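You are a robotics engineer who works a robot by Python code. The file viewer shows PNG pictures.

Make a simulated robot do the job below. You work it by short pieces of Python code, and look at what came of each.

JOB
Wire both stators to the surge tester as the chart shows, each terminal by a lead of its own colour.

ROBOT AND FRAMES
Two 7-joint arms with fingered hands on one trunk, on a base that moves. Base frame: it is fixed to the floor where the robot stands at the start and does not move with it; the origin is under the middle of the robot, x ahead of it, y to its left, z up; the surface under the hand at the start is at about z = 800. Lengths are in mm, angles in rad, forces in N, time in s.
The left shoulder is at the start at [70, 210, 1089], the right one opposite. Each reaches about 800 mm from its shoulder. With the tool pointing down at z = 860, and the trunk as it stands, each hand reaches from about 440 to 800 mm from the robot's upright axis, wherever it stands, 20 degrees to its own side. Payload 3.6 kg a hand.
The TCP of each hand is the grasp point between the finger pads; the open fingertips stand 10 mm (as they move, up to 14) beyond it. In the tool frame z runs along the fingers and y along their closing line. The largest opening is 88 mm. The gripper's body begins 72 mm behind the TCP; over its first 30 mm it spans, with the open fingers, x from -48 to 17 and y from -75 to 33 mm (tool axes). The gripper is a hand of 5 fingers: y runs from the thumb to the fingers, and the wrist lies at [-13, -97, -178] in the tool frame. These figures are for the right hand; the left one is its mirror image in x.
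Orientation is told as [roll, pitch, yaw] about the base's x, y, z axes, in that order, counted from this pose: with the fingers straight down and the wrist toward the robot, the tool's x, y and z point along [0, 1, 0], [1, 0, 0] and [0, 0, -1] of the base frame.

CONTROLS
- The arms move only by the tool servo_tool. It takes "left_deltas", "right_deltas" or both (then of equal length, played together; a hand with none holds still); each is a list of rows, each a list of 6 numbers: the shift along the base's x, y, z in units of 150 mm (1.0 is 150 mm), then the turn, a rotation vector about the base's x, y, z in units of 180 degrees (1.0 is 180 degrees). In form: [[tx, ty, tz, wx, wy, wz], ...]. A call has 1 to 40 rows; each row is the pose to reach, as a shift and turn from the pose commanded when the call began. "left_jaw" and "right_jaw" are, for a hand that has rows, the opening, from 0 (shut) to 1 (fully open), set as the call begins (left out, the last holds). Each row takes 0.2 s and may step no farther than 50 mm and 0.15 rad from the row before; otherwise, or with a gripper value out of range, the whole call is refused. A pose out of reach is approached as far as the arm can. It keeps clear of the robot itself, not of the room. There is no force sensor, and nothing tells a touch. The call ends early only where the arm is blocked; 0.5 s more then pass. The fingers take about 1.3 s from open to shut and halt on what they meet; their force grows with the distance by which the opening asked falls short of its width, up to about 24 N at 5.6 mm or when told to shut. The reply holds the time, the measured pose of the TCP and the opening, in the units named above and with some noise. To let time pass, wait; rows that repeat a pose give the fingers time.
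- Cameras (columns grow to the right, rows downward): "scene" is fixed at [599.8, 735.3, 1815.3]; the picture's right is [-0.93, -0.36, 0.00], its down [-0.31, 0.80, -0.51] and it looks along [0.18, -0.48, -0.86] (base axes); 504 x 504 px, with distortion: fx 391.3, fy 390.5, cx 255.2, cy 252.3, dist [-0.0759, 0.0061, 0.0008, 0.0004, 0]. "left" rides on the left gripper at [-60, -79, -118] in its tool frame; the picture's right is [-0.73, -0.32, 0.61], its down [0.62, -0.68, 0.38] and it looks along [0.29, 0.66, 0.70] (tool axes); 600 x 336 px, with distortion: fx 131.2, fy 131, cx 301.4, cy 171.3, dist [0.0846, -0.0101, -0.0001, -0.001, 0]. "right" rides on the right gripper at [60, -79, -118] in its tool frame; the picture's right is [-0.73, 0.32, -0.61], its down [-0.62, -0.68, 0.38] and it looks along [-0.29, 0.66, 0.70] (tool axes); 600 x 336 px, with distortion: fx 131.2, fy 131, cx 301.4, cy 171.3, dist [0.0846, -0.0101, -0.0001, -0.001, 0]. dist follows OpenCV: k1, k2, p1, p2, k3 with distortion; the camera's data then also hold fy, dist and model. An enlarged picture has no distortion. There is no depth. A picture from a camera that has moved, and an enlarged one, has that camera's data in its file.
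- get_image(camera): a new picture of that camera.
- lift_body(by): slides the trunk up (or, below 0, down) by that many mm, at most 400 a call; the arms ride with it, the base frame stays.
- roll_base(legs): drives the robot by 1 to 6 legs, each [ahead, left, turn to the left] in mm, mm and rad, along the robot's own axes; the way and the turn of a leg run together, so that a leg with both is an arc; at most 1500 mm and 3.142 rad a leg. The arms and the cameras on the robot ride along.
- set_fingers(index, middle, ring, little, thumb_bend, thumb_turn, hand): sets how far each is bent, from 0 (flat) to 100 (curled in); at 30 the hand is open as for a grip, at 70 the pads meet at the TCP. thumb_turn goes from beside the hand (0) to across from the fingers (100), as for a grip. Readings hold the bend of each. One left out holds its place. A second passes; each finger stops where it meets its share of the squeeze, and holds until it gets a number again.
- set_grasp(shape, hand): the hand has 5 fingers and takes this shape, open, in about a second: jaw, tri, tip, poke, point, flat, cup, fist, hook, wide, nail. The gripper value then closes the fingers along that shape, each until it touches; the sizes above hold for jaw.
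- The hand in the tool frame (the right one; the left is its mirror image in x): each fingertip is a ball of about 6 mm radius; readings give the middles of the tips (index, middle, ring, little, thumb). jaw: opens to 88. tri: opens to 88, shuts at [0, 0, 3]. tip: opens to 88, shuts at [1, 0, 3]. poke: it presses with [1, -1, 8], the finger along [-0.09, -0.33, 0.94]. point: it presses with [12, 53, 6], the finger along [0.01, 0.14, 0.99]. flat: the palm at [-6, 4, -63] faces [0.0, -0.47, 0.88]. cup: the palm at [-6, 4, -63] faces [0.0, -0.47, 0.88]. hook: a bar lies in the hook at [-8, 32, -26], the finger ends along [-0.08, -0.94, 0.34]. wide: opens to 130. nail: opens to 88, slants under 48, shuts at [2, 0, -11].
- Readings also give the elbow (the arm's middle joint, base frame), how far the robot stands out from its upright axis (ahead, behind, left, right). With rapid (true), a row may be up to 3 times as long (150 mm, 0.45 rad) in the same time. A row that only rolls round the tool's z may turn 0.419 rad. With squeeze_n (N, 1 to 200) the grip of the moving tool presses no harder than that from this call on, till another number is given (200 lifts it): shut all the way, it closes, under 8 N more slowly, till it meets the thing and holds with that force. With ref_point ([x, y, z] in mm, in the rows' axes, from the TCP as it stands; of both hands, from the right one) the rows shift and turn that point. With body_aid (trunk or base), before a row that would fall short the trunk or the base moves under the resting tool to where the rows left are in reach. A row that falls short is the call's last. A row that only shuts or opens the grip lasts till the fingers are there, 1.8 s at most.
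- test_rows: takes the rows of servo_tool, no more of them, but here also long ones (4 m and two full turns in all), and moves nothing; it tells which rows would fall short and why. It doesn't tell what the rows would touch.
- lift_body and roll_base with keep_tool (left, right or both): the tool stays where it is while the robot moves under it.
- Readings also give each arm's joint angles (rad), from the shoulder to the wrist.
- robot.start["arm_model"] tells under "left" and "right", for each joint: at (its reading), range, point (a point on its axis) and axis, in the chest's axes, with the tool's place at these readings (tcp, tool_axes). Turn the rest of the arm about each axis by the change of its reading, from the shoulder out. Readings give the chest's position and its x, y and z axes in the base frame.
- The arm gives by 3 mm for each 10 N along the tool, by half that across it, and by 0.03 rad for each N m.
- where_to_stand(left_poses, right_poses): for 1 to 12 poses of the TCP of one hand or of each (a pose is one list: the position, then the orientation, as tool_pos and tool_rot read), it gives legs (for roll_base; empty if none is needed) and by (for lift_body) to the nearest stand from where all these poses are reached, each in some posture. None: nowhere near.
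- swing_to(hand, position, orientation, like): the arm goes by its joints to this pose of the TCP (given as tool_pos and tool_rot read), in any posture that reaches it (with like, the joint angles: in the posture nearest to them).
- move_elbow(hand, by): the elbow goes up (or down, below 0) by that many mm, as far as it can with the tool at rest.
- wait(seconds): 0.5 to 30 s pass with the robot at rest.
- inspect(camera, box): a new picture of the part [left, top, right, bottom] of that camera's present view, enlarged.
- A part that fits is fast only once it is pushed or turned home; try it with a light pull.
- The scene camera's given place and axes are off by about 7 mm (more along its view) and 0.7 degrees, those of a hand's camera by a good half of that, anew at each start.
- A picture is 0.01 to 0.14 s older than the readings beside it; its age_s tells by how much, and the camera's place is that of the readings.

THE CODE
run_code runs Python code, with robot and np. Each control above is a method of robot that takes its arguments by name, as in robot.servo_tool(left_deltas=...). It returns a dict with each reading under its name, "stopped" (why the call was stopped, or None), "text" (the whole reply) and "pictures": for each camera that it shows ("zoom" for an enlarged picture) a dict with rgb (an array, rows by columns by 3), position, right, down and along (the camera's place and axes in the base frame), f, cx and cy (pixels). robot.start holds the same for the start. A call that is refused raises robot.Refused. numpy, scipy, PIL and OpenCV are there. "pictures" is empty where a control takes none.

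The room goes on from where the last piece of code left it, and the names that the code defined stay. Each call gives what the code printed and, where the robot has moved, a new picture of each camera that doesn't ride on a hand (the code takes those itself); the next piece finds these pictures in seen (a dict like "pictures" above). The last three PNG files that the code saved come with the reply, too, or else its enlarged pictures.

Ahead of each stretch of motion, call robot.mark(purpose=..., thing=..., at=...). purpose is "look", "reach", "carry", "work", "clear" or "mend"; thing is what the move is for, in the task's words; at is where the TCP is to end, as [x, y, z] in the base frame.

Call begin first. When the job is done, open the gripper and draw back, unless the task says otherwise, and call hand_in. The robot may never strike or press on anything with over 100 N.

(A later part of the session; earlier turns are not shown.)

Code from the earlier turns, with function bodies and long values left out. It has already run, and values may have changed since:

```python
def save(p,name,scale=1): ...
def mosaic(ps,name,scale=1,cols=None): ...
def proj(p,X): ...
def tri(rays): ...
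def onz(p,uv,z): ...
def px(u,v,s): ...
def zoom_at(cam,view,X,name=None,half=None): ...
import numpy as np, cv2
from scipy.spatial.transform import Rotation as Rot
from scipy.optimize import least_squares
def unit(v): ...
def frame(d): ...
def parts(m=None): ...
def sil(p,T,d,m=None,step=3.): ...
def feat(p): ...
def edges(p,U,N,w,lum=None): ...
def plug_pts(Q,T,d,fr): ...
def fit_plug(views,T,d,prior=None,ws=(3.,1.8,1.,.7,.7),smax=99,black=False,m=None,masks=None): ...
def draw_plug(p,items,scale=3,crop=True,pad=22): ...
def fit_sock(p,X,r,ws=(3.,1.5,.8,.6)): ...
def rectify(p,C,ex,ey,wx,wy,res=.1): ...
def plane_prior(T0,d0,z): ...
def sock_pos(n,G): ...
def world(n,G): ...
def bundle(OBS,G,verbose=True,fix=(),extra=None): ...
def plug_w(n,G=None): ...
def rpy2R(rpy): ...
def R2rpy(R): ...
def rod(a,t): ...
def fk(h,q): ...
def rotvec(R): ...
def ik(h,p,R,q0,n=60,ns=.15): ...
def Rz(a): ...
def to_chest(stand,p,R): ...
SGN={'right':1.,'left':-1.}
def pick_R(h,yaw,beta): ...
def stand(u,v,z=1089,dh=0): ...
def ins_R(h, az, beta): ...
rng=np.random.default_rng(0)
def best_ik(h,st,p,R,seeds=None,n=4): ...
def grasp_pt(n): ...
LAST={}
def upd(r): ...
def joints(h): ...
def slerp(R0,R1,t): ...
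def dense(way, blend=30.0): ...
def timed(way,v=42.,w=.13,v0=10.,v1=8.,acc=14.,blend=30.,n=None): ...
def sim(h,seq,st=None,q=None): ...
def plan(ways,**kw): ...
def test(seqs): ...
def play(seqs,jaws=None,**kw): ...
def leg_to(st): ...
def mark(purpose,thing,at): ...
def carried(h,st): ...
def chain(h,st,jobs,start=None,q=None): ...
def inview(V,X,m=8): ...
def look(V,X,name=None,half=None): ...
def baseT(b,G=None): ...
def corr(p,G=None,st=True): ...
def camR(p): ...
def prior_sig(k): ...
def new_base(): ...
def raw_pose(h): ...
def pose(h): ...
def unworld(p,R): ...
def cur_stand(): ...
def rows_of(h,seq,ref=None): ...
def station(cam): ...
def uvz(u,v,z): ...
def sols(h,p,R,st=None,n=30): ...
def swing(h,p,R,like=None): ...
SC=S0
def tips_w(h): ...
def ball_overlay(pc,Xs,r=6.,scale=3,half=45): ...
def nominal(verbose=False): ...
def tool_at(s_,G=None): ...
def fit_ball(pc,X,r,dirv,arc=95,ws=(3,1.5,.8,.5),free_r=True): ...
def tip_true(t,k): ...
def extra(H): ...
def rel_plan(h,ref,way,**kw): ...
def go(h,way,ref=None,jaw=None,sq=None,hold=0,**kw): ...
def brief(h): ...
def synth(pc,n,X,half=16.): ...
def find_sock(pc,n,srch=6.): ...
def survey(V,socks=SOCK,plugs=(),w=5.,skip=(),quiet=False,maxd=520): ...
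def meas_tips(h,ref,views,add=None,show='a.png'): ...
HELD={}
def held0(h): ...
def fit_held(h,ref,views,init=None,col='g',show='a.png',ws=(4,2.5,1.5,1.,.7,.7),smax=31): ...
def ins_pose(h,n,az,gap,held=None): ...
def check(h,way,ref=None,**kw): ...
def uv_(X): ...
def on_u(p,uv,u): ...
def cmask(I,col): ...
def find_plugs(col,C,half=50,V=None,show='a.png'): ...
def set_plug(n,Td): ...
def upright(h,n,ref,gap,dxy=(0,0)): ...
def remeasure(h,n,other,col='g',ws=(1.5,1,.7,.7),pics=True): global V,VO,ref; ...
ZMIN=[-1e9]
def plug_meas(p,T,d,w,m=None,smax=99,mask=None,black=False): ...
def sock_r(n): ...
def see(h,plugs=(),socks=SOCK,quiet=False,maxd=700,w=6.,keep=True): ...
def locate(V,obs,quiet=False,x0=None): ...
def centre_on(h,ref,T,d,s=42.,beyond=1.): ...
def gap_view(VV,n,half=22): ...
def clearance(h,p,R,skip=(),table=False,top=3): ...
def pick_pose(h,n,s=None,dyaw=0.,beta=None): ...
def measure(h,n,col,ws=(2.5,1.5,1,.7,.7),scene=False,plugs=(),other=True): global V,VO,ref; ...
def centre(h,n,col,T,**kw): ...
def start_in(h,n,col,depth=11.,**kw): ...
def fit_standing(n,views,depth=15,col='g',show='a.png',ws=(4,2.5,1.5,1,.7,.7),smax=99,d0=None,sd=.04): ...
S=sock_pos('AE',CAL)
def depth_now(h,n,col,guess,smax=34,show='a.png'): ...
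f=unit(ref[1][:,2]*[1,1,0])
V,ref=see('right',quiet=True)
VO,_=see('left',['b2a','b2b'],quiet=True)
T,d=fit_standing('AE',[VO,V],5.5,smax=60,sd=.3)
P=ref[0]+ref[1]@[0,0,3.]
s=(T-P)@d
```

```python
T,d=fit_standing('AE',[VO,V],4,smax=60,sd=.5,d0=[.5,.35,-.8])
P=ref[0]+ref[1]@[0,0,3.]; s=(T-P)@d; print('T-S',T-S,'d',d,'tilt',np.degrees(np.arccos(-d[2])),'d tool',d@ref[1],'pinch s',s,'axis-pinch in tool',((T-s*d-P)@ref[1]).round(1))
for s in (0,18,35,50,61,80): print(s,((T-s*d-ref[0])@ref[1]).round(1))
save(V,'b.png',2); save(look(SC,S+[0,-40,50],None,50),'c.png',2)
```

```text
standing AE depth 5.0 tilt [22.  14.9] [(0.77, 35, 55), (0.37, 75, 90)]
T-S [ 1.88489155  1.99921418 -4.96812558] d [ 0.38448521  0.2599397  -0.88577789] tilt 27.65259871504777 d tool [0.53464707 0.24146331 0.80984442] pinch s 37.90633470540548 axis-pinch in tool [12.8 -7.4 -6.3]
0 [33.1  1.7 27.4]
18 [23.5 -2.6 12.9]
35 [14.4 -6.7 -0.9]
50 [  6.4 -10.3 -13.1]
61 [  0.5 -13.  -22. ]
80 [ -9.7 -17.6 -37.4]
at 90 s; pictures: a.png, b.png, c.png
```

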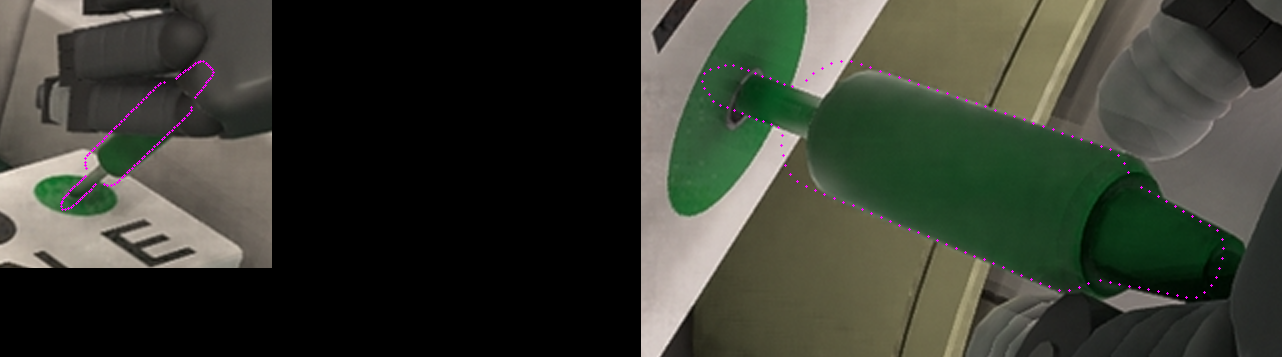

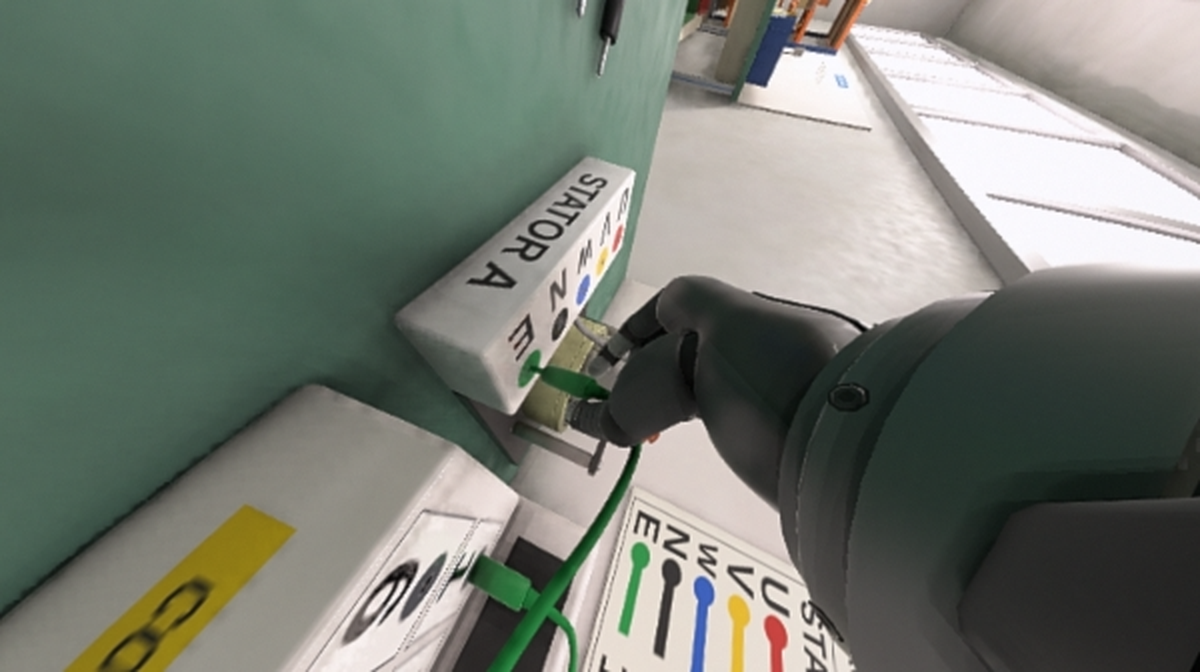

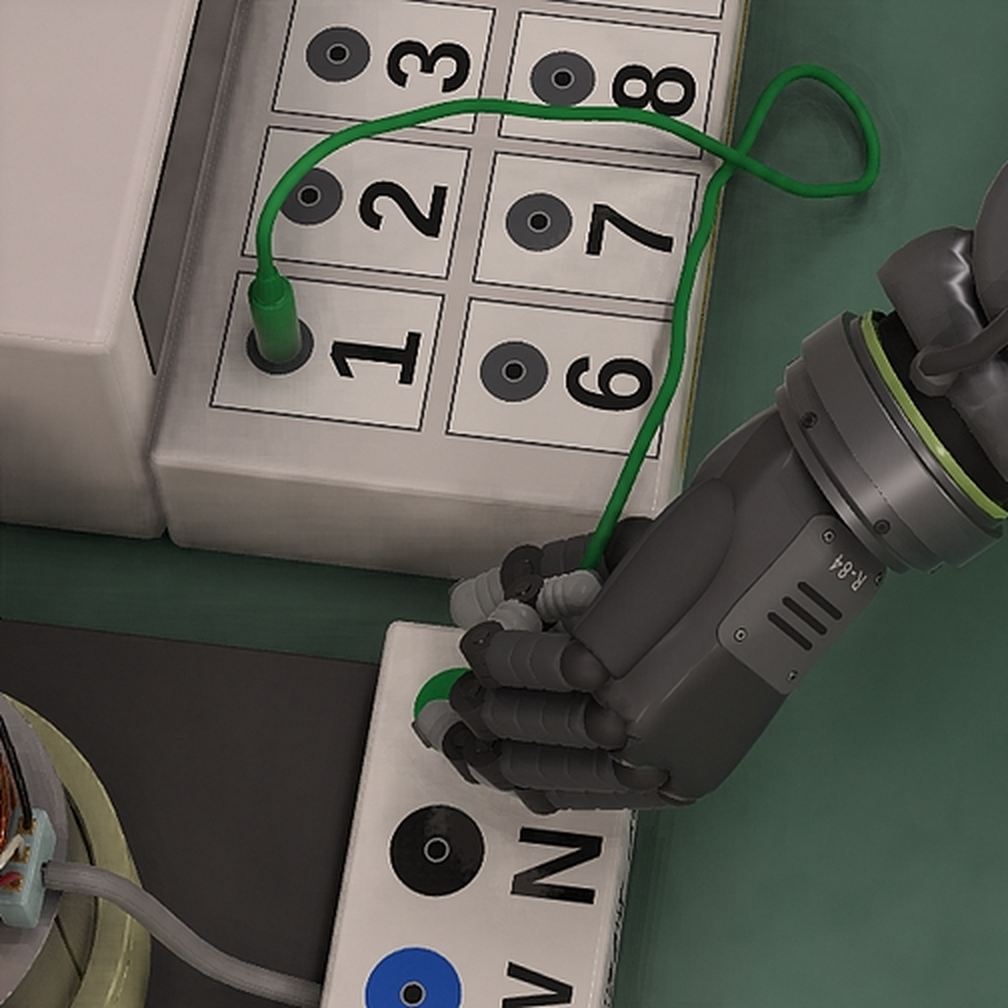

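```python
T,d=fit_standing('AE',[VO,V],2.5,smax=60,sd=.5,d0=[.42,.28,-.86])
P=ref[0]+ref[1]@[0,0,3.]; s=(T-P)@d; print('T-S',T-S,'d',d,'tilt',np.degrees(np.arccos(-d[2])),'d tool',d@ref[1],'pinch s',s,'axis-pinch in tool',((T-s*d-P)@ref[1]).round(1))
for s in (0,18,35,50,61,80): print(s,((T-s*d-ref[0])@ref[1]).round(1))
save(look(SC,S+[-15,-10,45],None,20),'c.png',2); save(look(V,ref[0]+ref[1]@[-10,-25,-30],None,70),'b.png',2)
```

```text
standing AE depth 1.8 tilt [23.4 15.7] [(0.77, 36, 65), (0.48, 69, 108)]
T-S [ 0.95587327  1.30241688 -1.76496513] d [ 0.40784317  0.27426834 -0.87088508] tilt 29.43834478453127 d tool [0.50854397 0.25186859 0.82337431] pinch s 34.03107291008199 axis-pinch in tool [13.6 -7.5 -6.1]
0 [30.9  1.  24.9]
18 [21.8 -3.5 10.1]
35 [13.1 -7.8 -3.9]
50 [  5.5 -11.6 -16.2]
61 [ -0.1 -14.3 -25.3]
80 [ -9.8 -19.1 -41. ]
at 90 s; pictures: a.png, c.png, b.png
```

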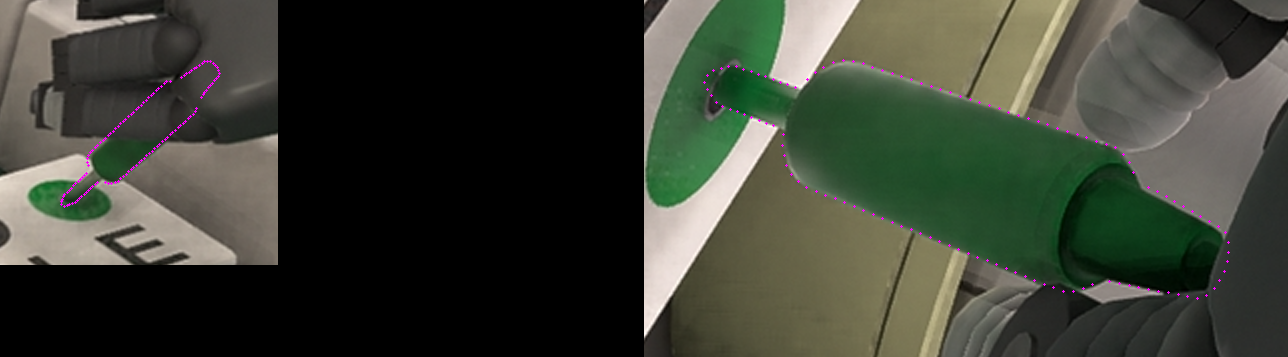

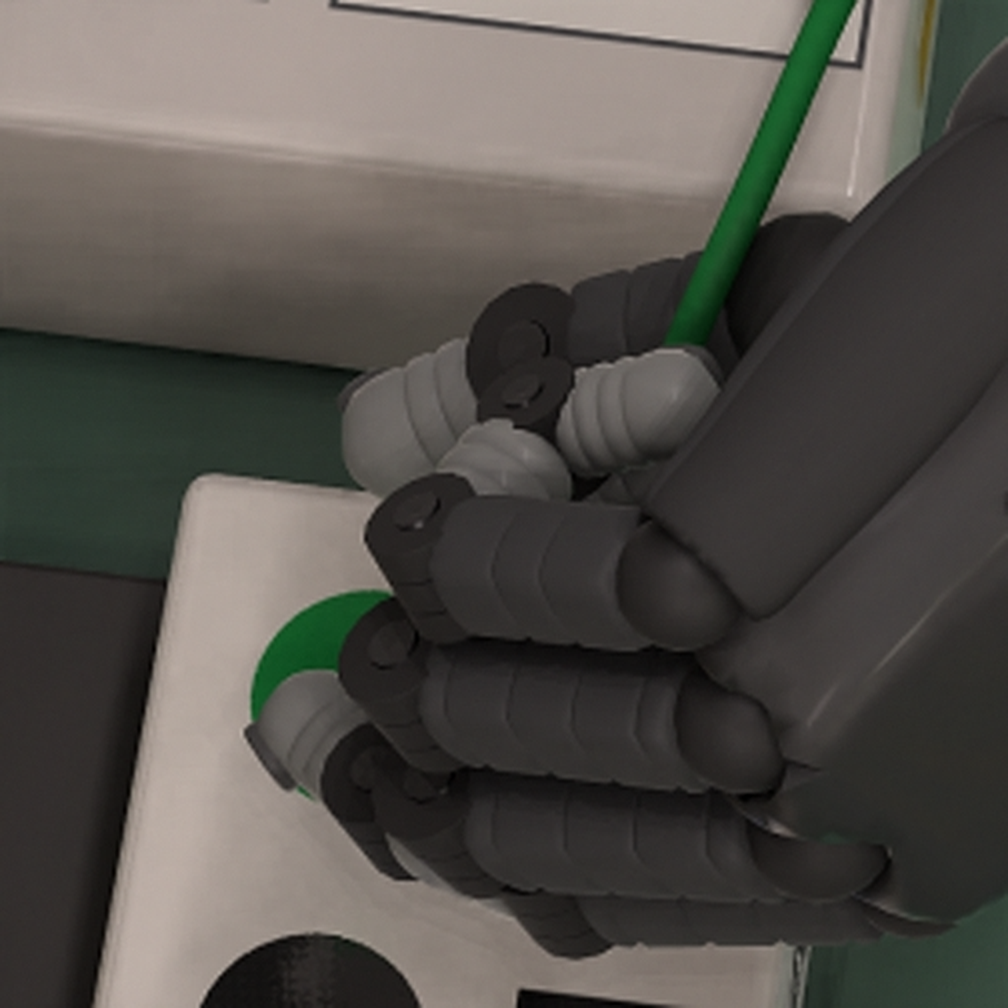

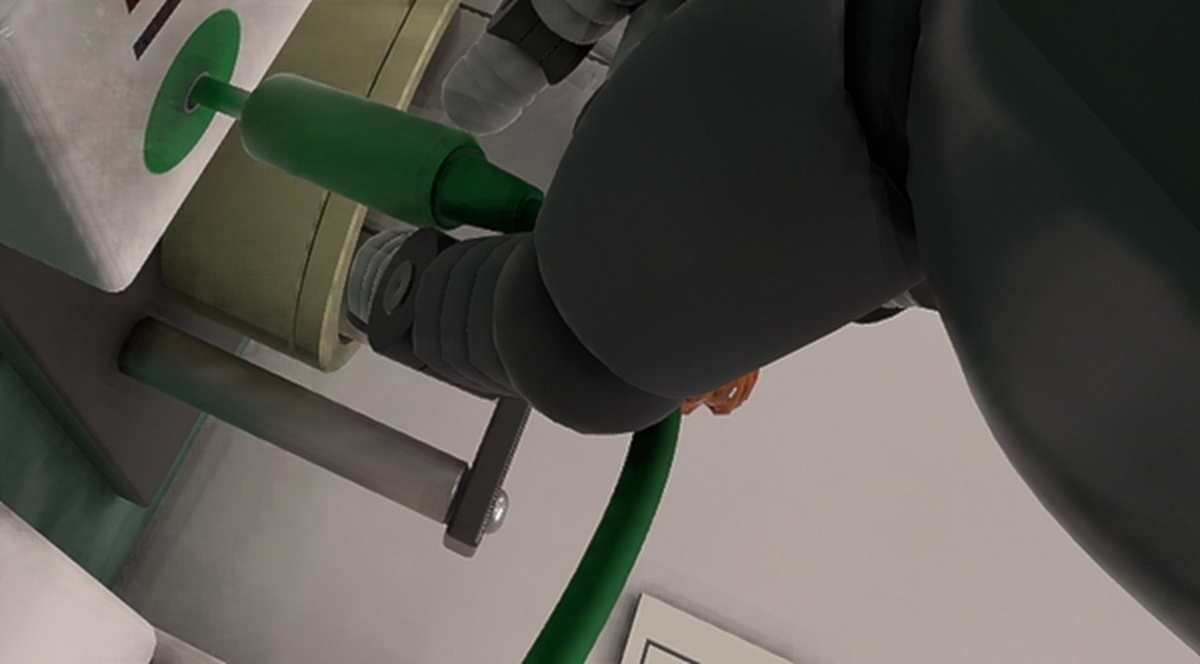

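```python
def pivot_grip(ref,T,d,C,s,skew):
    p,R=ref; Cw=p+R@C
    def res(x):
        Rn=Rot.from_rotvec(x[3:]).as_matrix()@R; pn=p+x[:3]
        return np.r_[(pn+Rn@[0,-.6,2.6]-(T-s*d))*5,(pn+Rn@C-Cw),(d@Rn[:,1]-np.sin(np.radians(skew)))*100,x[3:]*10]
    x=least_squares(res,np.zeros(6)).x; Rn=Rot.from_rotvec(x[3:]).as_matrix()@R; pn=p+x[:3]
    print('rot',np.degrees(np.linalg.norm(x[3:])).round(1),'C moves',(pn+Rn@C-Cw).round(1),'d tool',(d@Rn).round(2),'relief end',((T-61*d-pn)@Rn).round(1),clearance('right',pn,Rn)); return pn,Rn
Cs=np.array([-11,-30,-40.])
for s_,sk in ((30,15),(33,12),(33,20),(36,15)): tg=pivot_grip(ref,T,d,Cs,s_,sk)
tg=pivot_grip(ref,T,d,Cs,32,14)
go('right',[(ref[0]+.75*(tg[0]-ref[0]),slerp(ref[1],tg[1],.75))],ref,v=14,w=.05,v0=5,v1=3,acc=5,hold=1)
V,ref=see('right'); VO,_=see('left',['b2a','b2b'],quiet=True)
T,d=fit_standing('AE',[VO,V],2.2,smax=60,sd=.5,d0=d)
P=ref[0]+ref[1]@[0,0,3.]; s=(T-P)@d; print('T-S',T-S,'tilt',np.degrees(np.arccos(-d[2])),'d tool',d@ref[1],'pinch s',s,'axis-pinch in tool',((T-s*d-P)@ref[1]).round(1))
save(look(V,S+[0,0,22],None,55),'c.png',2); save(look(VO,S+[0,0,18],None,24),'b.png',2)
```

```text
rot 16.5 C moves [ 2.1 -3.9 -2.5] d tool [0.25 0.29 0.92] relief end [ -7.7  -9.6 -26. ] [(14.9, 'itip', 'blkA'), (19.6, 'ttip', 'blkA'), (22.5, 'idip', 'blkA')]
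rot 16.5 C moves [ 1.9 -6.5 -0.9] d tool [0.25 0.24 0.94] relief end [ -7.1  -7.7 -23.6] [(18.2, 'itip', 'blkA'), (21.4, 'ttip', 'blkA'), (25.4, 'tip_', 'panel')]
rot 17.0 C moves [-0.6 -2.1  1.1] d tool [0.25 0.35 0.9 ] relief end [ -6.9 -10.4 -22.8] [(16.3, 'itip', 'blkA'), (23.1, 'ttip', 'blkA'), (23.4, 'idip', 'blkA')]
rot 16.4 C moves [-0.1 -5.8  2.4] d tool [0.25 0.28 0.93] relief end [ -6.3  -7.8 -20.7] [(20.1, 'itip', 'blkA'), (24.5, 'ttip', 'blkA'), (27.7, 'idip', 'blkA')]
rot 16.4 C moves [ 1.6 -5.1 -1.1] d tool [0.25 0.27 0.93] relief end [ -7.3  -8.7 -24.3] [(16.9, 'itip', 'blkA'), (21.0, 'ttip', 'blkA'), (24.6, 'idip', 'blkA')]
rows 8 off [ 1.4 -0.3  0.2] [ 0.006 -0.005  0.   ] right t 91.6 p [776.5 401.4 875.7] w 16.1 tips [-1.0, 15.0, 3.4] [-0.2, -16.3, 3.6] elbow [ 585.   46. 1158.] q [ 1.84  0.24 -2.22  1.52  0.69 -0.32  0.27] chest z 1095.9 stopped None
  locate: true-reading [ 2.4  2.  -2.9] [0.0003 0.0007 0.0031] sd [0.14 0.06 0.08] res 0.3 0.6   R60 saw 1 6 AE AN AU AV AW
  standing AE depth 2.6 tilt [23.7 19.8] [(0.82, 46, 68), (0.33, 57, 74)]
T-S [ 1.40395157  1.34681618 -2.57215349] tilt 32.6133234479788 d tool [0.28400797 0.33229875 0.89939814] pinch s 33.01253641699684 axis-pinch in tool [ 5.8 -3.2 -0.7]
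at 92 s; pictures: scene, a.png, c.png, b.png
```

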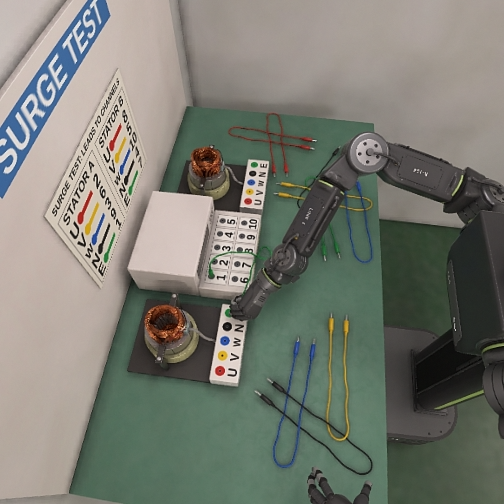

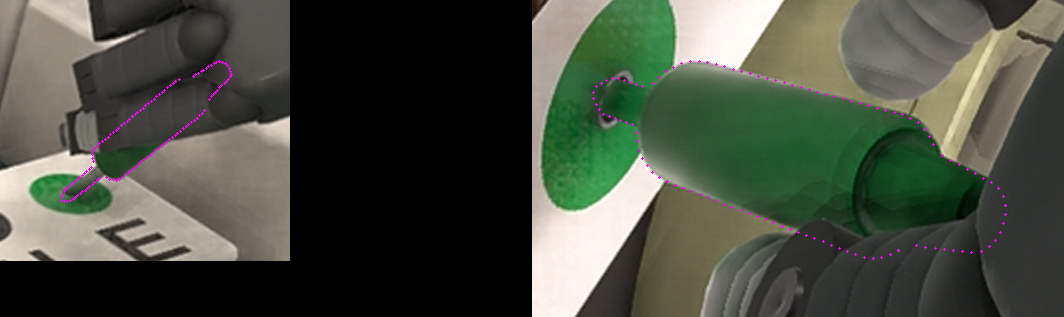

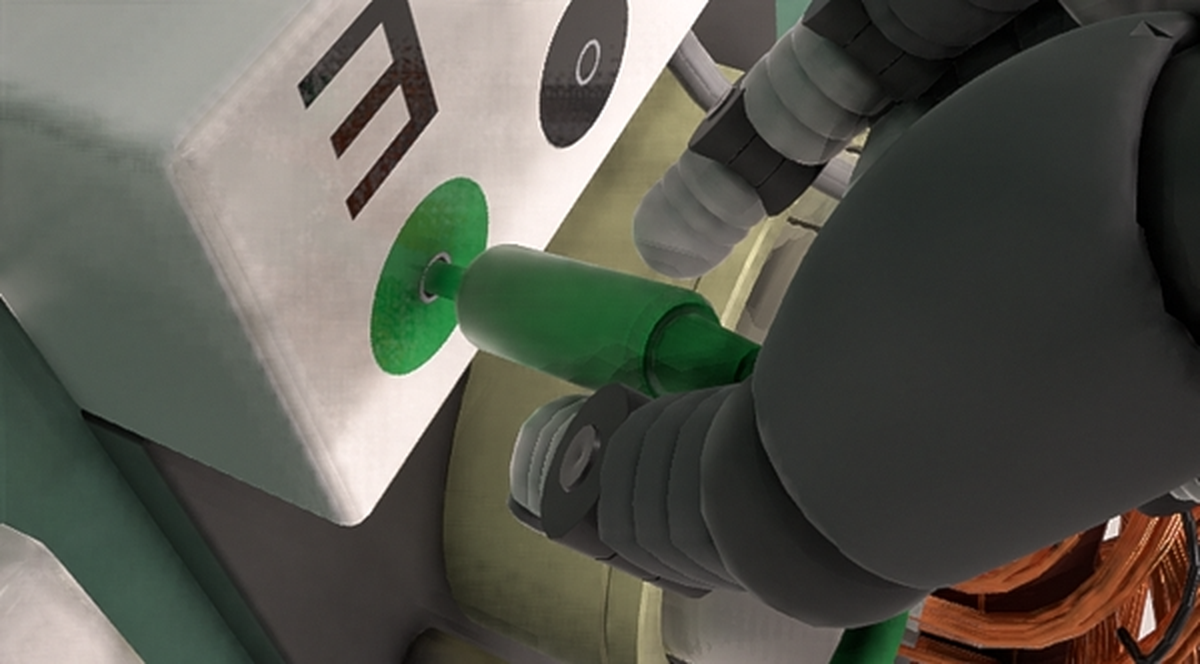

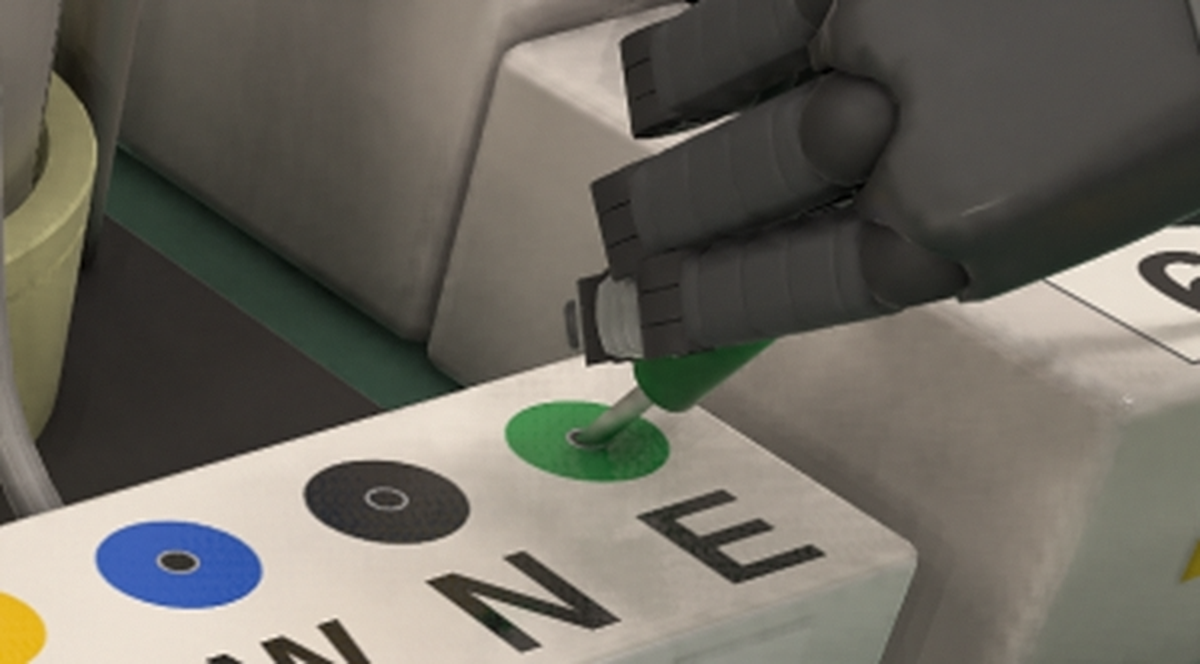

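```python
def pin_off(h,T,d):
    P=ref[0]+ref[1]@[0,-.6,2.6]; s=(T-P)@d; e=(T-s*d-P); n=unit(np.cross(ref[1][:,1],d)); n=n*np.sign(n@ref[1][:,2]-n@ref[1][:,0]*SGN[h])
    print('  pinch s %.1f outward %.1f side %.1f  d tool'%(s,e@n,e@ref[1][:,1]),(d@ref[1]).round(2)); return s,e@n,e@ref[1][:,1]
ang=6.6/44; dR=Rot.from_rotvec(ref[1][:,1]*ang).as_matrix(); Cw=ref[0]+ref[1]@Cs; tg=(Cw+dR@(ref[0]-Cw)-1.*ref[1][:,1],dR@ref[1]); print(((tg[0]-ref[0])@ref[1]).round(1),clearance('right',*tg))
go('right',[tg],ref,v=14,w=.05,v0=5,v1=3,acc=5,hold=1)
V,ref=see('right'); VO,_=see('left',['b2a','b2b'],quiet=True)
T,d=fit_standing('AE',[VO,V],2.4,smax=60,sd=.5,d0=d); pin_off('right',T,d)
save(look(V,S+[0,0,22],None,55),'c.png',2)
```

```text
[ 5.9 -1.  -2.1] [(17.1, 'itip', 'blkA'), (20.5, 'ttip', 'blkA'), (25.1, 'tip_', 'panel')]
rows 6 off [-1.9 -0.1  0.2] [-0.01   0.004 -0.004] right t 93.7 p [769.5 398.9 873.1] w 19.4 tips [-1.0, 15.0, 3.4] [-0.3, -15.8, 2.4] elbow [ 567.   85. 1199.] q [ 2.    0.09 -2.45  1.46  1.3  -0.12  0.  ] chest z 1092.1 stopped None
  locate: true-reading [ 2.5  2.6 -3.2] [ 0.0022 -0.0017  0.0024] sd [0.14 0.07 0.11] res 0.3 0.5   R62 saw 1 6 AE AN AU AV AW
  standing AE depth 0.9 tilt [23.5 19.1] [(0.54, 49, 69), (0.69, 41, 63)]
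  pinch s 32.8 outward 2.8 side -1.7  d tool [0.15 0.33 0.93]
at 94 s; pictures: scene, a.png, c.png
```

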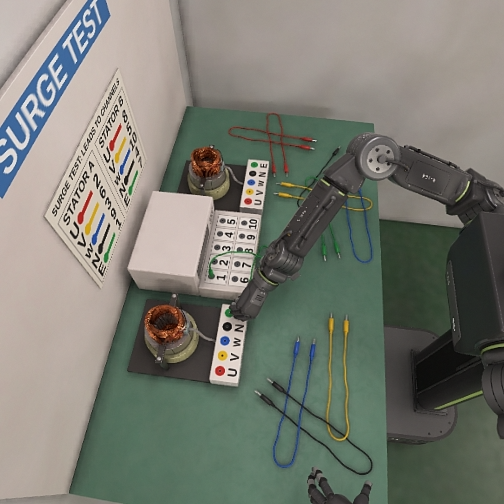

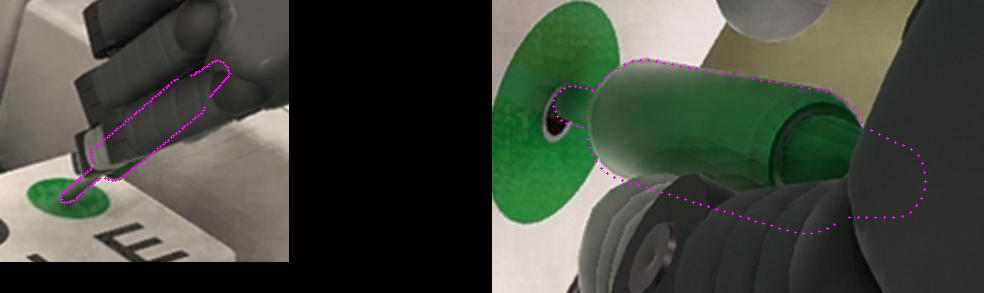

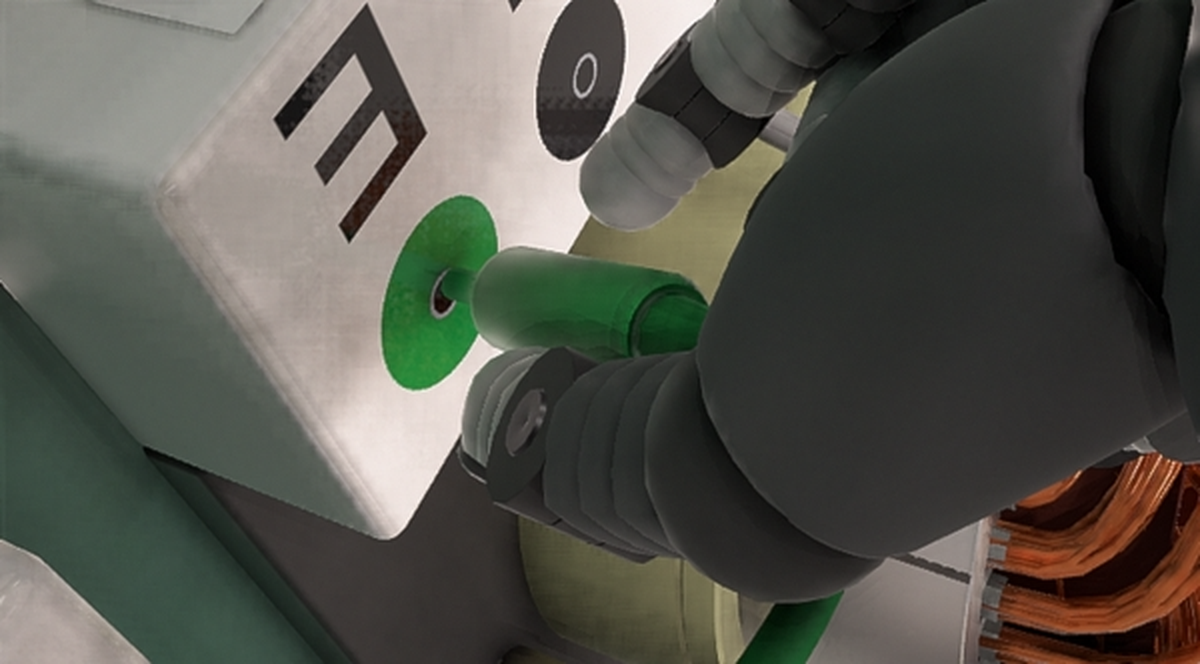

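```python
ZMIN[0]=-1e9; pcs=[corr(look(VV,T-25*d,None,45)) for VV in (VO,V)]
for dz in (0,1.5):
    T2,d2,q=fit_plug(pcs,T-dz*d,d,None,(2,1.5,1,.7,.7),smax=52); print(T2-S,q); pin_off('right',T2,d2)
mosaic([draw_plug(pc,[(T2,d2)],3,pad=25) for pc in pcs],'a.png'); save(look(VO,S+[0,0,18],None,20),'b.png',2)
```

```text
[-0.12480658  1.86454513 -0.32854328] [(0.52, 49, 62), (0.42, 45, 65)]
  pinch s 32.3 outward 2.2 side -1.9  d tool [0.13 0.35 0.93]
[-0.16722462  1.82696196 -0.29472537] [(0.48, 49, 60), (0.4, 43, 65)]
  pinch s 32.2 outward 2.2 side -1.9  d tool [0.13 0.35 0.93]
at 94 s; pictures: a.png, b.png
```

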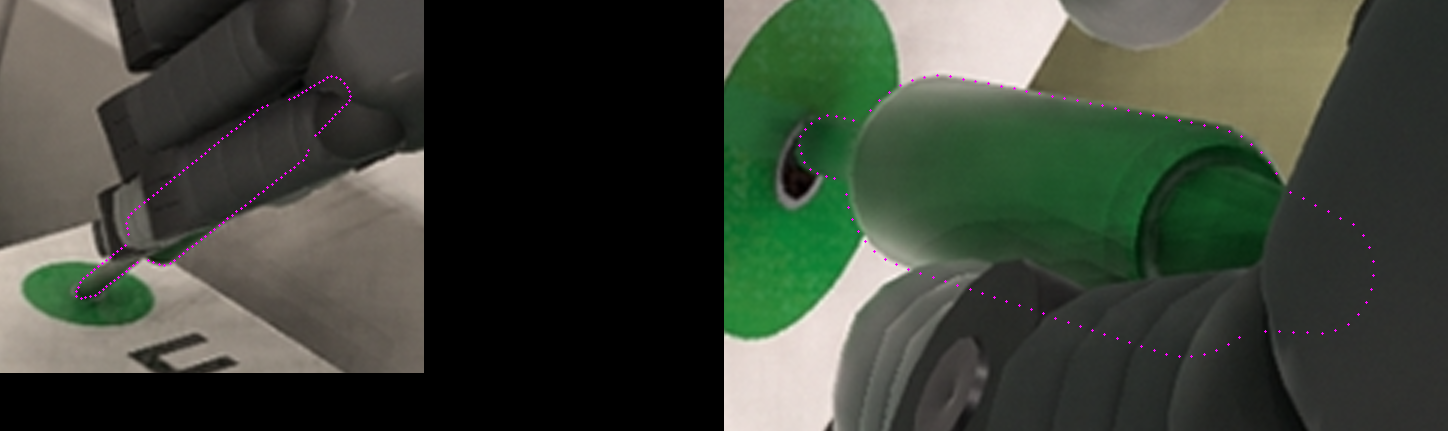

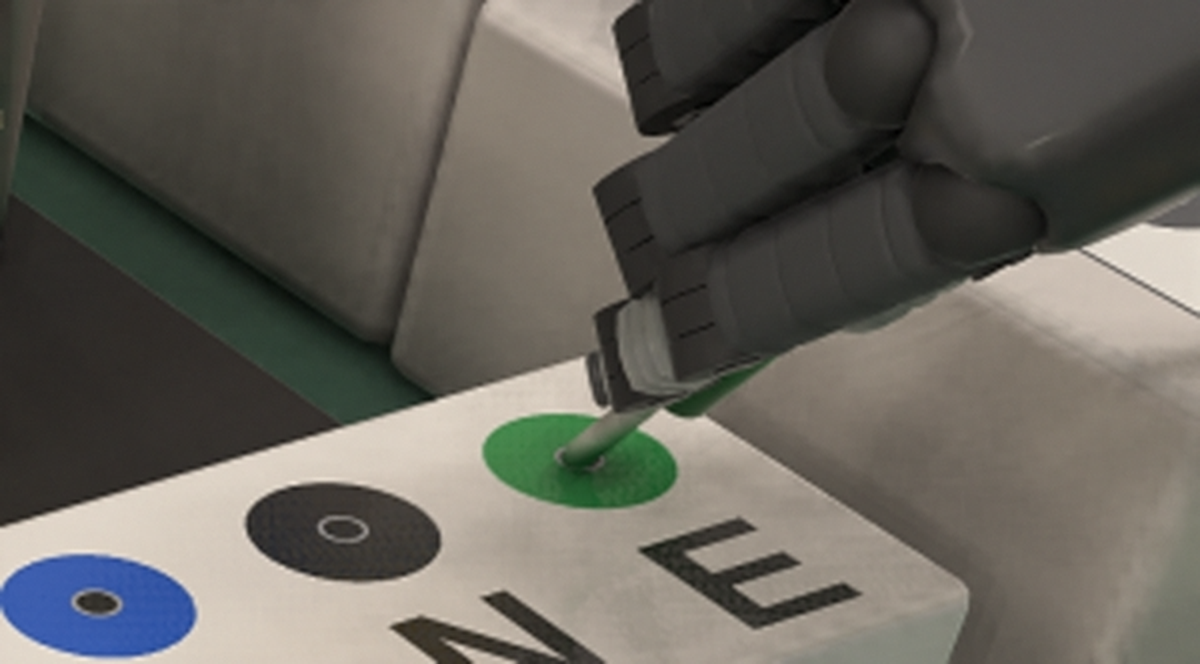

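```python
T,d=T2,d2
ang=-1.8/44; dR=Rot.from_rotvec(ref[1][:,1]*ang).as_matrix(); Cw=ref[0]+ref[1]@Cs; tg=(Cw+dR@(ref[0]-Cw),dR@ref[1])
go('right',[tg],ref,v=14,w=.05,v0=5,v1=3,acc=5,hold=1)
V,ref=see('right',quiet=True); VO,_=see('left',['b2a','b2b'],quiet=True)
pcs=[corr(look(VV,T-25*d,None,45)) for VV in (VO,V)]; T,d,q=fit_plug(pcs,T,d,None,(2,1.5,1,.7,.7),smax=52); print(T-S,q); s_,o_,y_=pin_off('right',T,d)
if abs(o_)<1.3:
    go('right',[ref],ref,jaw=0.,sq=4,hold=3)
    V,ref=see('right',quiet=True); VO,_=see('left',['b2a','b2b'],quiet=True)
    pcs=[corr(look(VV,T-25*d,None,45)) for VV in (VO,V)]; T,d,q=fit_plug(pcs,T,d,None,(4,3,2,1.5,1,.7,.7),smax=52); print(T-S,q); pin_off('right',T,d)
mosaic([draw_plug(pc,[(T,d)],3,pad=35) for pc in pcs],'a.png')
```

```text
rows 4 off [-0.7  0.7 -0.5] [0.    0.002 0.005] right t 94.8 p [770.3 400.  873.3] w 16.6 tips [-1.0, 15.0, 3.4] [0.0, -16.2, 3.0] elbow [ 579.   62. 1176.] q [ 1.9   0.19 -2.3   1.48  1.12 -0.25  0.  ] chest z 1094.5 stopped None
[-0.63444092 -0.60384874 -0.36467018] [(0.73, 34, 54), (1.04, 23, 51)]
  pinch s 30.8 outward 0.8 side -2.2  d tool [0.19 0.29 0.94]
rows 4 off [0.3 0.3 0.4] [0.001 0.    0.001] right t 96.4 p [770.6 400.3 873.7] w 7.4 tips [-0.3, 10.7, 4.2] [0.3, -10.1, 2.8] elbow [ 579.   62. 1176.] q [ 1.9   0.19 -2.3   1.48  1.12 -0.24  0.  ] chest z 1094.4 stopped None
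[-0.5381313  -2.06013022  0.2517471 ] [(0.93, 31, 57), (0.7, 36, 61)]
  pinch s 30.2 outward -0.6 side -0.5  d tool [0.17 0.2  0.97]
at 97 s; pictures: scene, a.png
```

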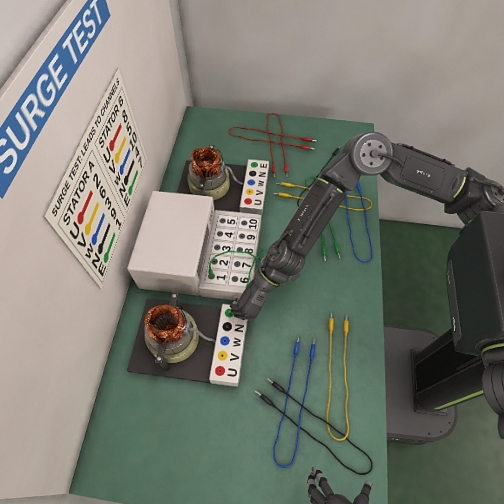

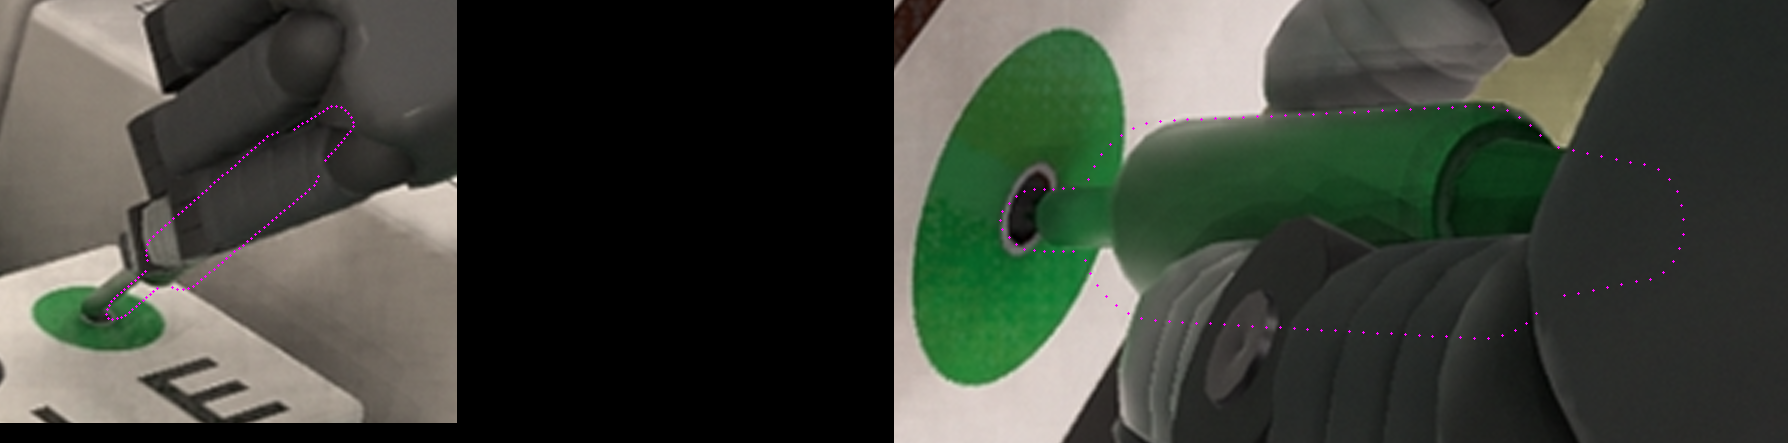

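```python
def score_plug(pcs,T,d,smax,black=False):
    tot=0
    for p in pcs:
        S_,_,_=sil(p,T,d); S_=[s for s in S_ if s[1][0]<=smax and (T[2]-s[1][0]*d[2])>ZMIN[0]]
        if len(S_)<4: continue
        U=np.array([s[2] for s in S_]); N=np.array([s[3] for s in S_]); o,g=edges(p,U,N,2.,np.array([1.5 if (s[0]=='pin' or black) else .5 for s in S_]))
        tot+=(np.minimum(g/.1,1)*np.exp(-.5*(o/.8)**2)).mean()
    return tot
def multi_fit(pcs,T,d,prior=None,smax=99,black=False,n=10,sp=2.5,sa=.08,ws=(3,2,1.2,.7,.7)):
    best=None
    for i in range(n):
        dd=unit(d+rng.normal(0,sa,3)*(i>0)); TT=T-20*d+20*dd+rng.normal(0,sp,3)*(i>0)
        try: T1,d1,q=fit_plug(pcs,TT,dd,prior,ws,smax,black)
        except Exception: continue
        sc=score_plug(pcs,T1,d1,smax,black)-(.01*np.sum(prior(T1,d1)**2) if prior else 0)
        if best is None or sc>best[0]: best=(sc,T1,d1,q)
    return best[1],best[2],(round(float(best[0]),2),best[3])
T,d,q=multi_fit(pcs,T+[1,2,1.5],d,smax=50,n=14); print(T-S,q); pin_off('right',T,d)
mosaic([draw_plug(pc,[(T,d)],3,pad=35) for pc in pcs],'a.png')
```

```text
[ 2.13434434  1.41170343 -0.11793428] (0.91, [(0.49, 52, 68), (0.44, 40, 56)])
  pinch s 32.5 outward 2.3 side 2.0  d tool [0.17 0.19 0.97]
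at 97 s; pictures: a.png
```

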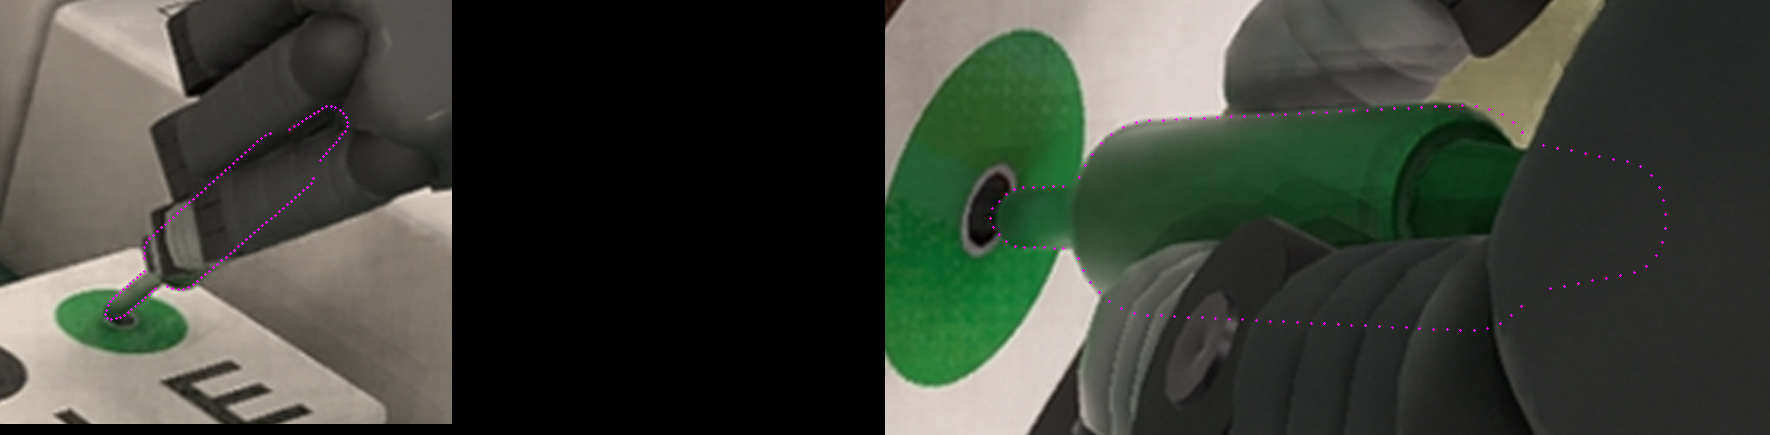

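```python
HELD['right']=((T-ref[0])@ref[1],d@ref[1])
def fit_held(h,ref,views,init=None,col='g',show='a.png',ws=(3,2,1.2,.7,.7),smax=31,n=5,sp=1.5):
    p,R=ref; Tt,dt=init or HELD.get(h) or held0(h); T0,d0=p+R@Tt,R@dt; pcs=[corr(look(VV,T0-20*d0,None,35 if VV is SC else 45)) for VV in views]
    tp=LAST[h+'_fingertips']; C=p+R@np.array([0,(tp[0][1]+tp[4][1])/2,3.])
    def prior(T,d):
        e=np.cross(C-T,d); return np.r_[(T-T0)/15,(d-d0)/.4,(e@np.cross(R[:,1],d))/1.,(e@R[:,1])/4]
    T,d,q=multi_fit(pcs,T0,d0,prior,smax,col=='k',n,sp,.05,ws)
    Tt,dt=(T-p)@R,d@R; s=(Tt-[0,0,3])@dt; c=Tt-s*dt
    print('  held: tip',Tt.round(1),'beta',round(np.degrees(np.arctan2(dt[2],SGN[h]*dt[0])),1),'skew',round(np.degrees(np.arcsin(dt[1])),1),'s',round(s,1),'centre',c.round(1),q)
    if show: mosaic([draw_plug(pc,[(T,d)],2,pad=30)[:600,:700] for pc in pcs],show)
    HELD[h]=(Tt,dt); return T,d
tg=upright('right','AE',ref,3.5); print(clearance('right',*tg),clearance('right',*upright('right','AE',ref,-18)),tg[1].round(2))
way=[(ref[0]+[0,0,3],ref[1]),tg]
if check('right',way,ref):
    go('right',way,ref,v=22,w=.08,v0=3,v1=3,acc=6,hold=1,blend=6)
    T,d=measure('right','AE','g',plugs=['b2a','b2b']); print(LAST['right_fingertips'])
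    save(look(V,S+[0,0,22],None,55),'c.png',2)
```

```text
[(22.4, 'lmcp', 'statA'), (22.8, 'lpip', 'statA'), (23.3, 'ldip', 'statA')] [(3.8, 'itip', 'blkA'), (10.7, 'ttip', 'blkA'), (14.0, 'idip', 'blkA')] [[-0.92 -0.29  0.25]
 [-0.32  0.94 -0.12]
 [-0.2  -0.19 -0.96]]
7 {'err': 0.0, 'margin': 0.15, 'end': 0.32, 'elbow_min': 1096, 'q': [1.59, -0.02, -1.77, 0.63, 2.07, -1.09, -1.18]} every row is in reach
rows 12 off [ 1.4 -0.1  0.4] [ 0.002 -0.003 -0.003] right t 100.8 p [785.3 405.7 884.2] w 7.3 tips [1.7, 9.9, 3.7] [0.3, -10.1, 2.8] elbow [ 576.  124. 1113.] q [ 1.66  0.01 -1.88  0.72  2.18 -1.04 -1.15] chest z 1094.3 stopped None
  held: tip [ 3.7  6.8 34.1] beta 79.2 skew 10.9 s 32.0 centre [-2.2  0.7  3.3] (1.18, [(0.48, 46, 57), (0.46, 35, 43)])
  tip-socket [ 0.54 -1.39  4.91] dir [ 0.019  0.003 -1.   ] sd [0.13 0.09 0.15] w 7.3 t 100.8
[[1.7, 9.9, 3.7], [-7.6, -3.3, -46.1], [-21.3, -4.1, -51.9], [-31.0, -5.6, -55.9], [0.3, -10.1, 2.8]]
at 115 s; pictures: scene, a.png, c.png
```

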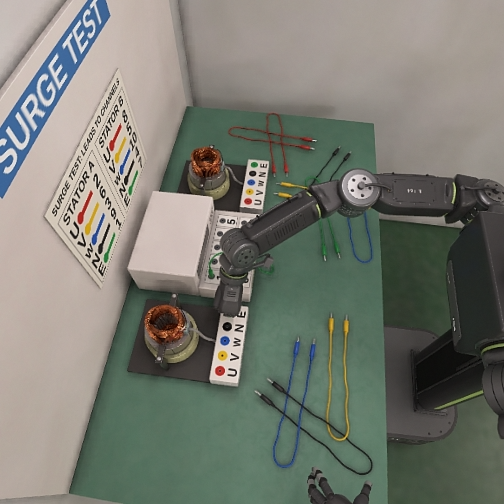

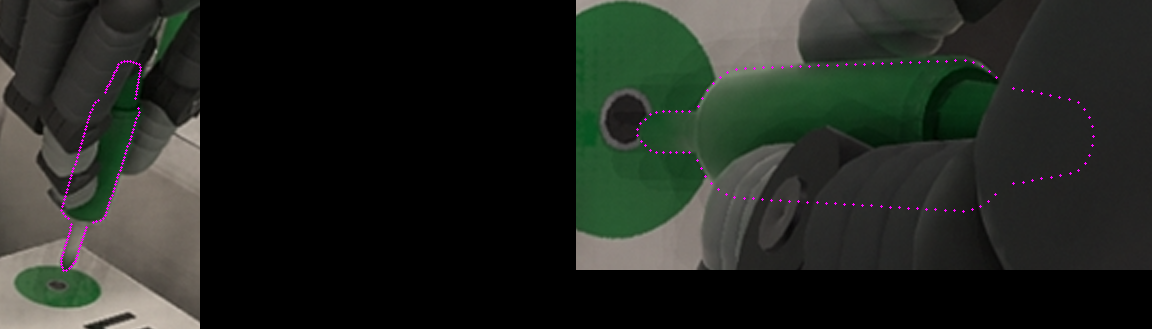

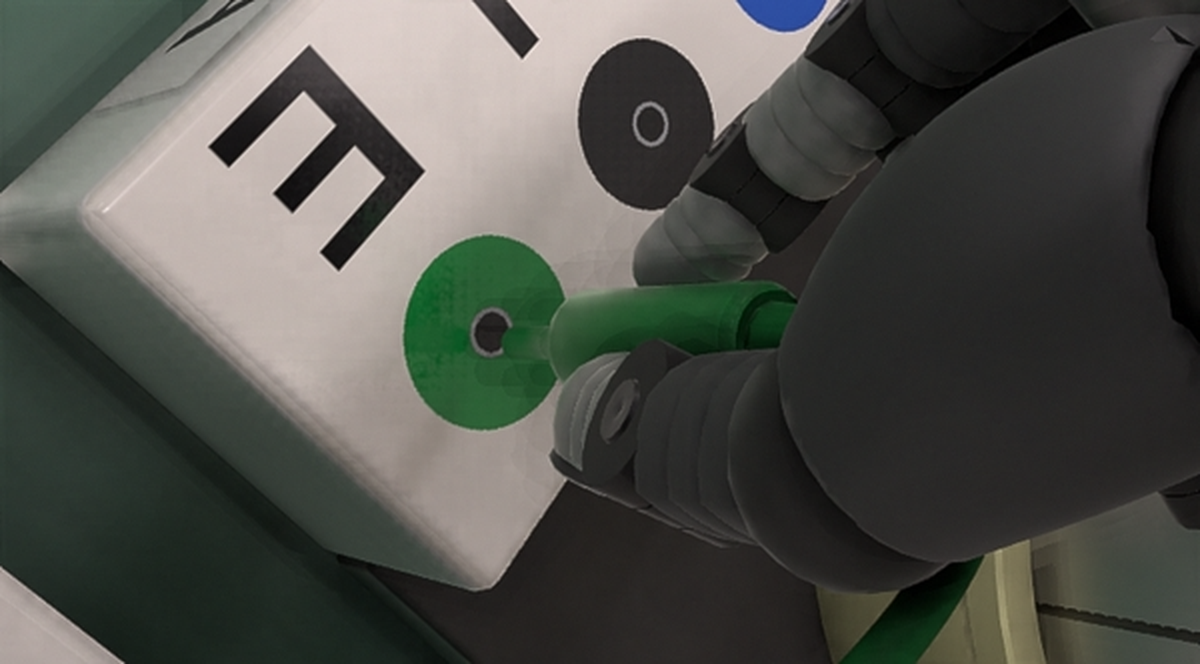

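```python
mark('work','green plug into stator A terminal E',upright('right','AE',ref,-18)[0])
T,d=measure('right','AE','g',plugs=['b2a','b2b'])
T,ok=centre('right','AE','g',T,plugs=['b2a','b2b']); print(ok)
if ok:
    go('right',[upright('right','AE',ref,-4.)],ref,v=3,v0=2.5,v1=2,acc=1.5,hold=1)
    T,d=measure('right','AE','g',plugs=['b2a','b2b']); print(LAST['right_fingertips'])
save(look(V,S+[0,0,22],None,55),'c.png',2)
```

```text
held: tip [ 3.4  6.7 34.2] beta 78.9 skew 10.9 s 32.0 centre [-2.7  0.7  3.4] (1.12, [(0.3, 50, 57), (0.63, 32, 41)])
  tip-socket [ 0.88 -1.36  4.98] dir [ 0.014  0.    -1.   ] sd [0.14 0.11 0.16] w 7.3 t 100.8
rows 3 off [ 0.1 -1.2  1.1] [ 0.    -0.003  0.001] right t 130.8 p [785.  405.9 882.3] w 7.0 tips [0.2, 10.7, 3.1] [0.5, -9.2, 3.0] elbow [ 575.  126. 1107.] q [ 1.64 -0.   -1.87  0.69  2.18 -1.05 -1.16] chest z 1094.3 stopped None
  held: tip [ 0.9  7.3 33.1] beta 78.8 skew 12.9 s 30.6 centre [-4.9  0.4  3.9] (0.55, [(0.63, 29, 45), (0.87, 11, 20)])
  tip-socket [1.72 1.49 2.72] dir [-0.014  0.036 -0.999] sd [0.17 0.13 0.17] w 7.0 t 130.8
rows 5 off [ 0.3  1.  -1.2] [0.001 0.003 0.002] right t 137.4 p [783.1 406.6 879.6] w 0.0 tips [1.2, 5.7, 3.1] [-0.6, -2.5, 1.7] elbow [ 572.  128. 1108.] q [ 1.65 -0.02 -1.89  0.69  2.16 -1.07 -1.14] chest z 1094.3 stopped None
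  held: tip [ 4.5  3.8 30.5] beta 66.8 skew 6.4 s 27.3 centre [-6.2  0.8  5.6] (0.66, [(0.85, 24, 42), (0.83, 21, 38)])
  tip-socket [-3.38 -4.02  4.04] dir [-0.168 -0.167 -0.971] sd [0.12 0.1  0.17] w 0.0 t 137.4
rows 11 off [-1.   0.8 -0.1] [-0.004  0.001 -0.006] right t 139.7 p [780.3 406.3 875.8] w 0.0 tips [1.2, 5.7, 3.1] [-0.6, -2.5, 1.7] elbow [ 586.   70. 1123.] q [ 1.7   0.18 -1.96  1.1   2.03 -0.68 -0.99] chest z 1094.9 stopped None
  held: tip [ 3.6 -1.2 29.2] beta 69.9 skew -4.1 s 25.9 centre [-5.2  0.6  4.9] (0.54, [(0.64, 26, 41), (1.37, 14, 35)])
  tip-socket [ 2.11 -4.08  2.98] dir [ 0.099 -0.168 -0.981] sd [0.11 0.08 0.12] w 0.0 t 139.7
rows 10 off [1.8 0.  0. ] [ 0.004 -0.002  0.002] right t 141.9 p [782.8 405.6 874.8] w 0.0 tips [1.2, 5.7, 3.1] [-0.6, -2.5, 1.7] elbow [ 593.   47. 1091.] q [ 1.58  0.26 -1.8   1.09  2.13 -0.67 -1.14] chest z 1094.8 stopped None
  held: tip [ 2.  -0.7 29.1] beta 74.7 skew -3.3 s 25.7 centre [-4.8  0.8  4.3] (0.57, [(0.67, 31, 47), (1.09, 18, 41)])
  tip-socket [1.96 1.35 1.74] dir [ 0.079  0.036 -0.996] sd [0.1  0.07 0.11] w 0.0 t 141.9
False
at 142 s; pictures: scene, a.png, c.png
```

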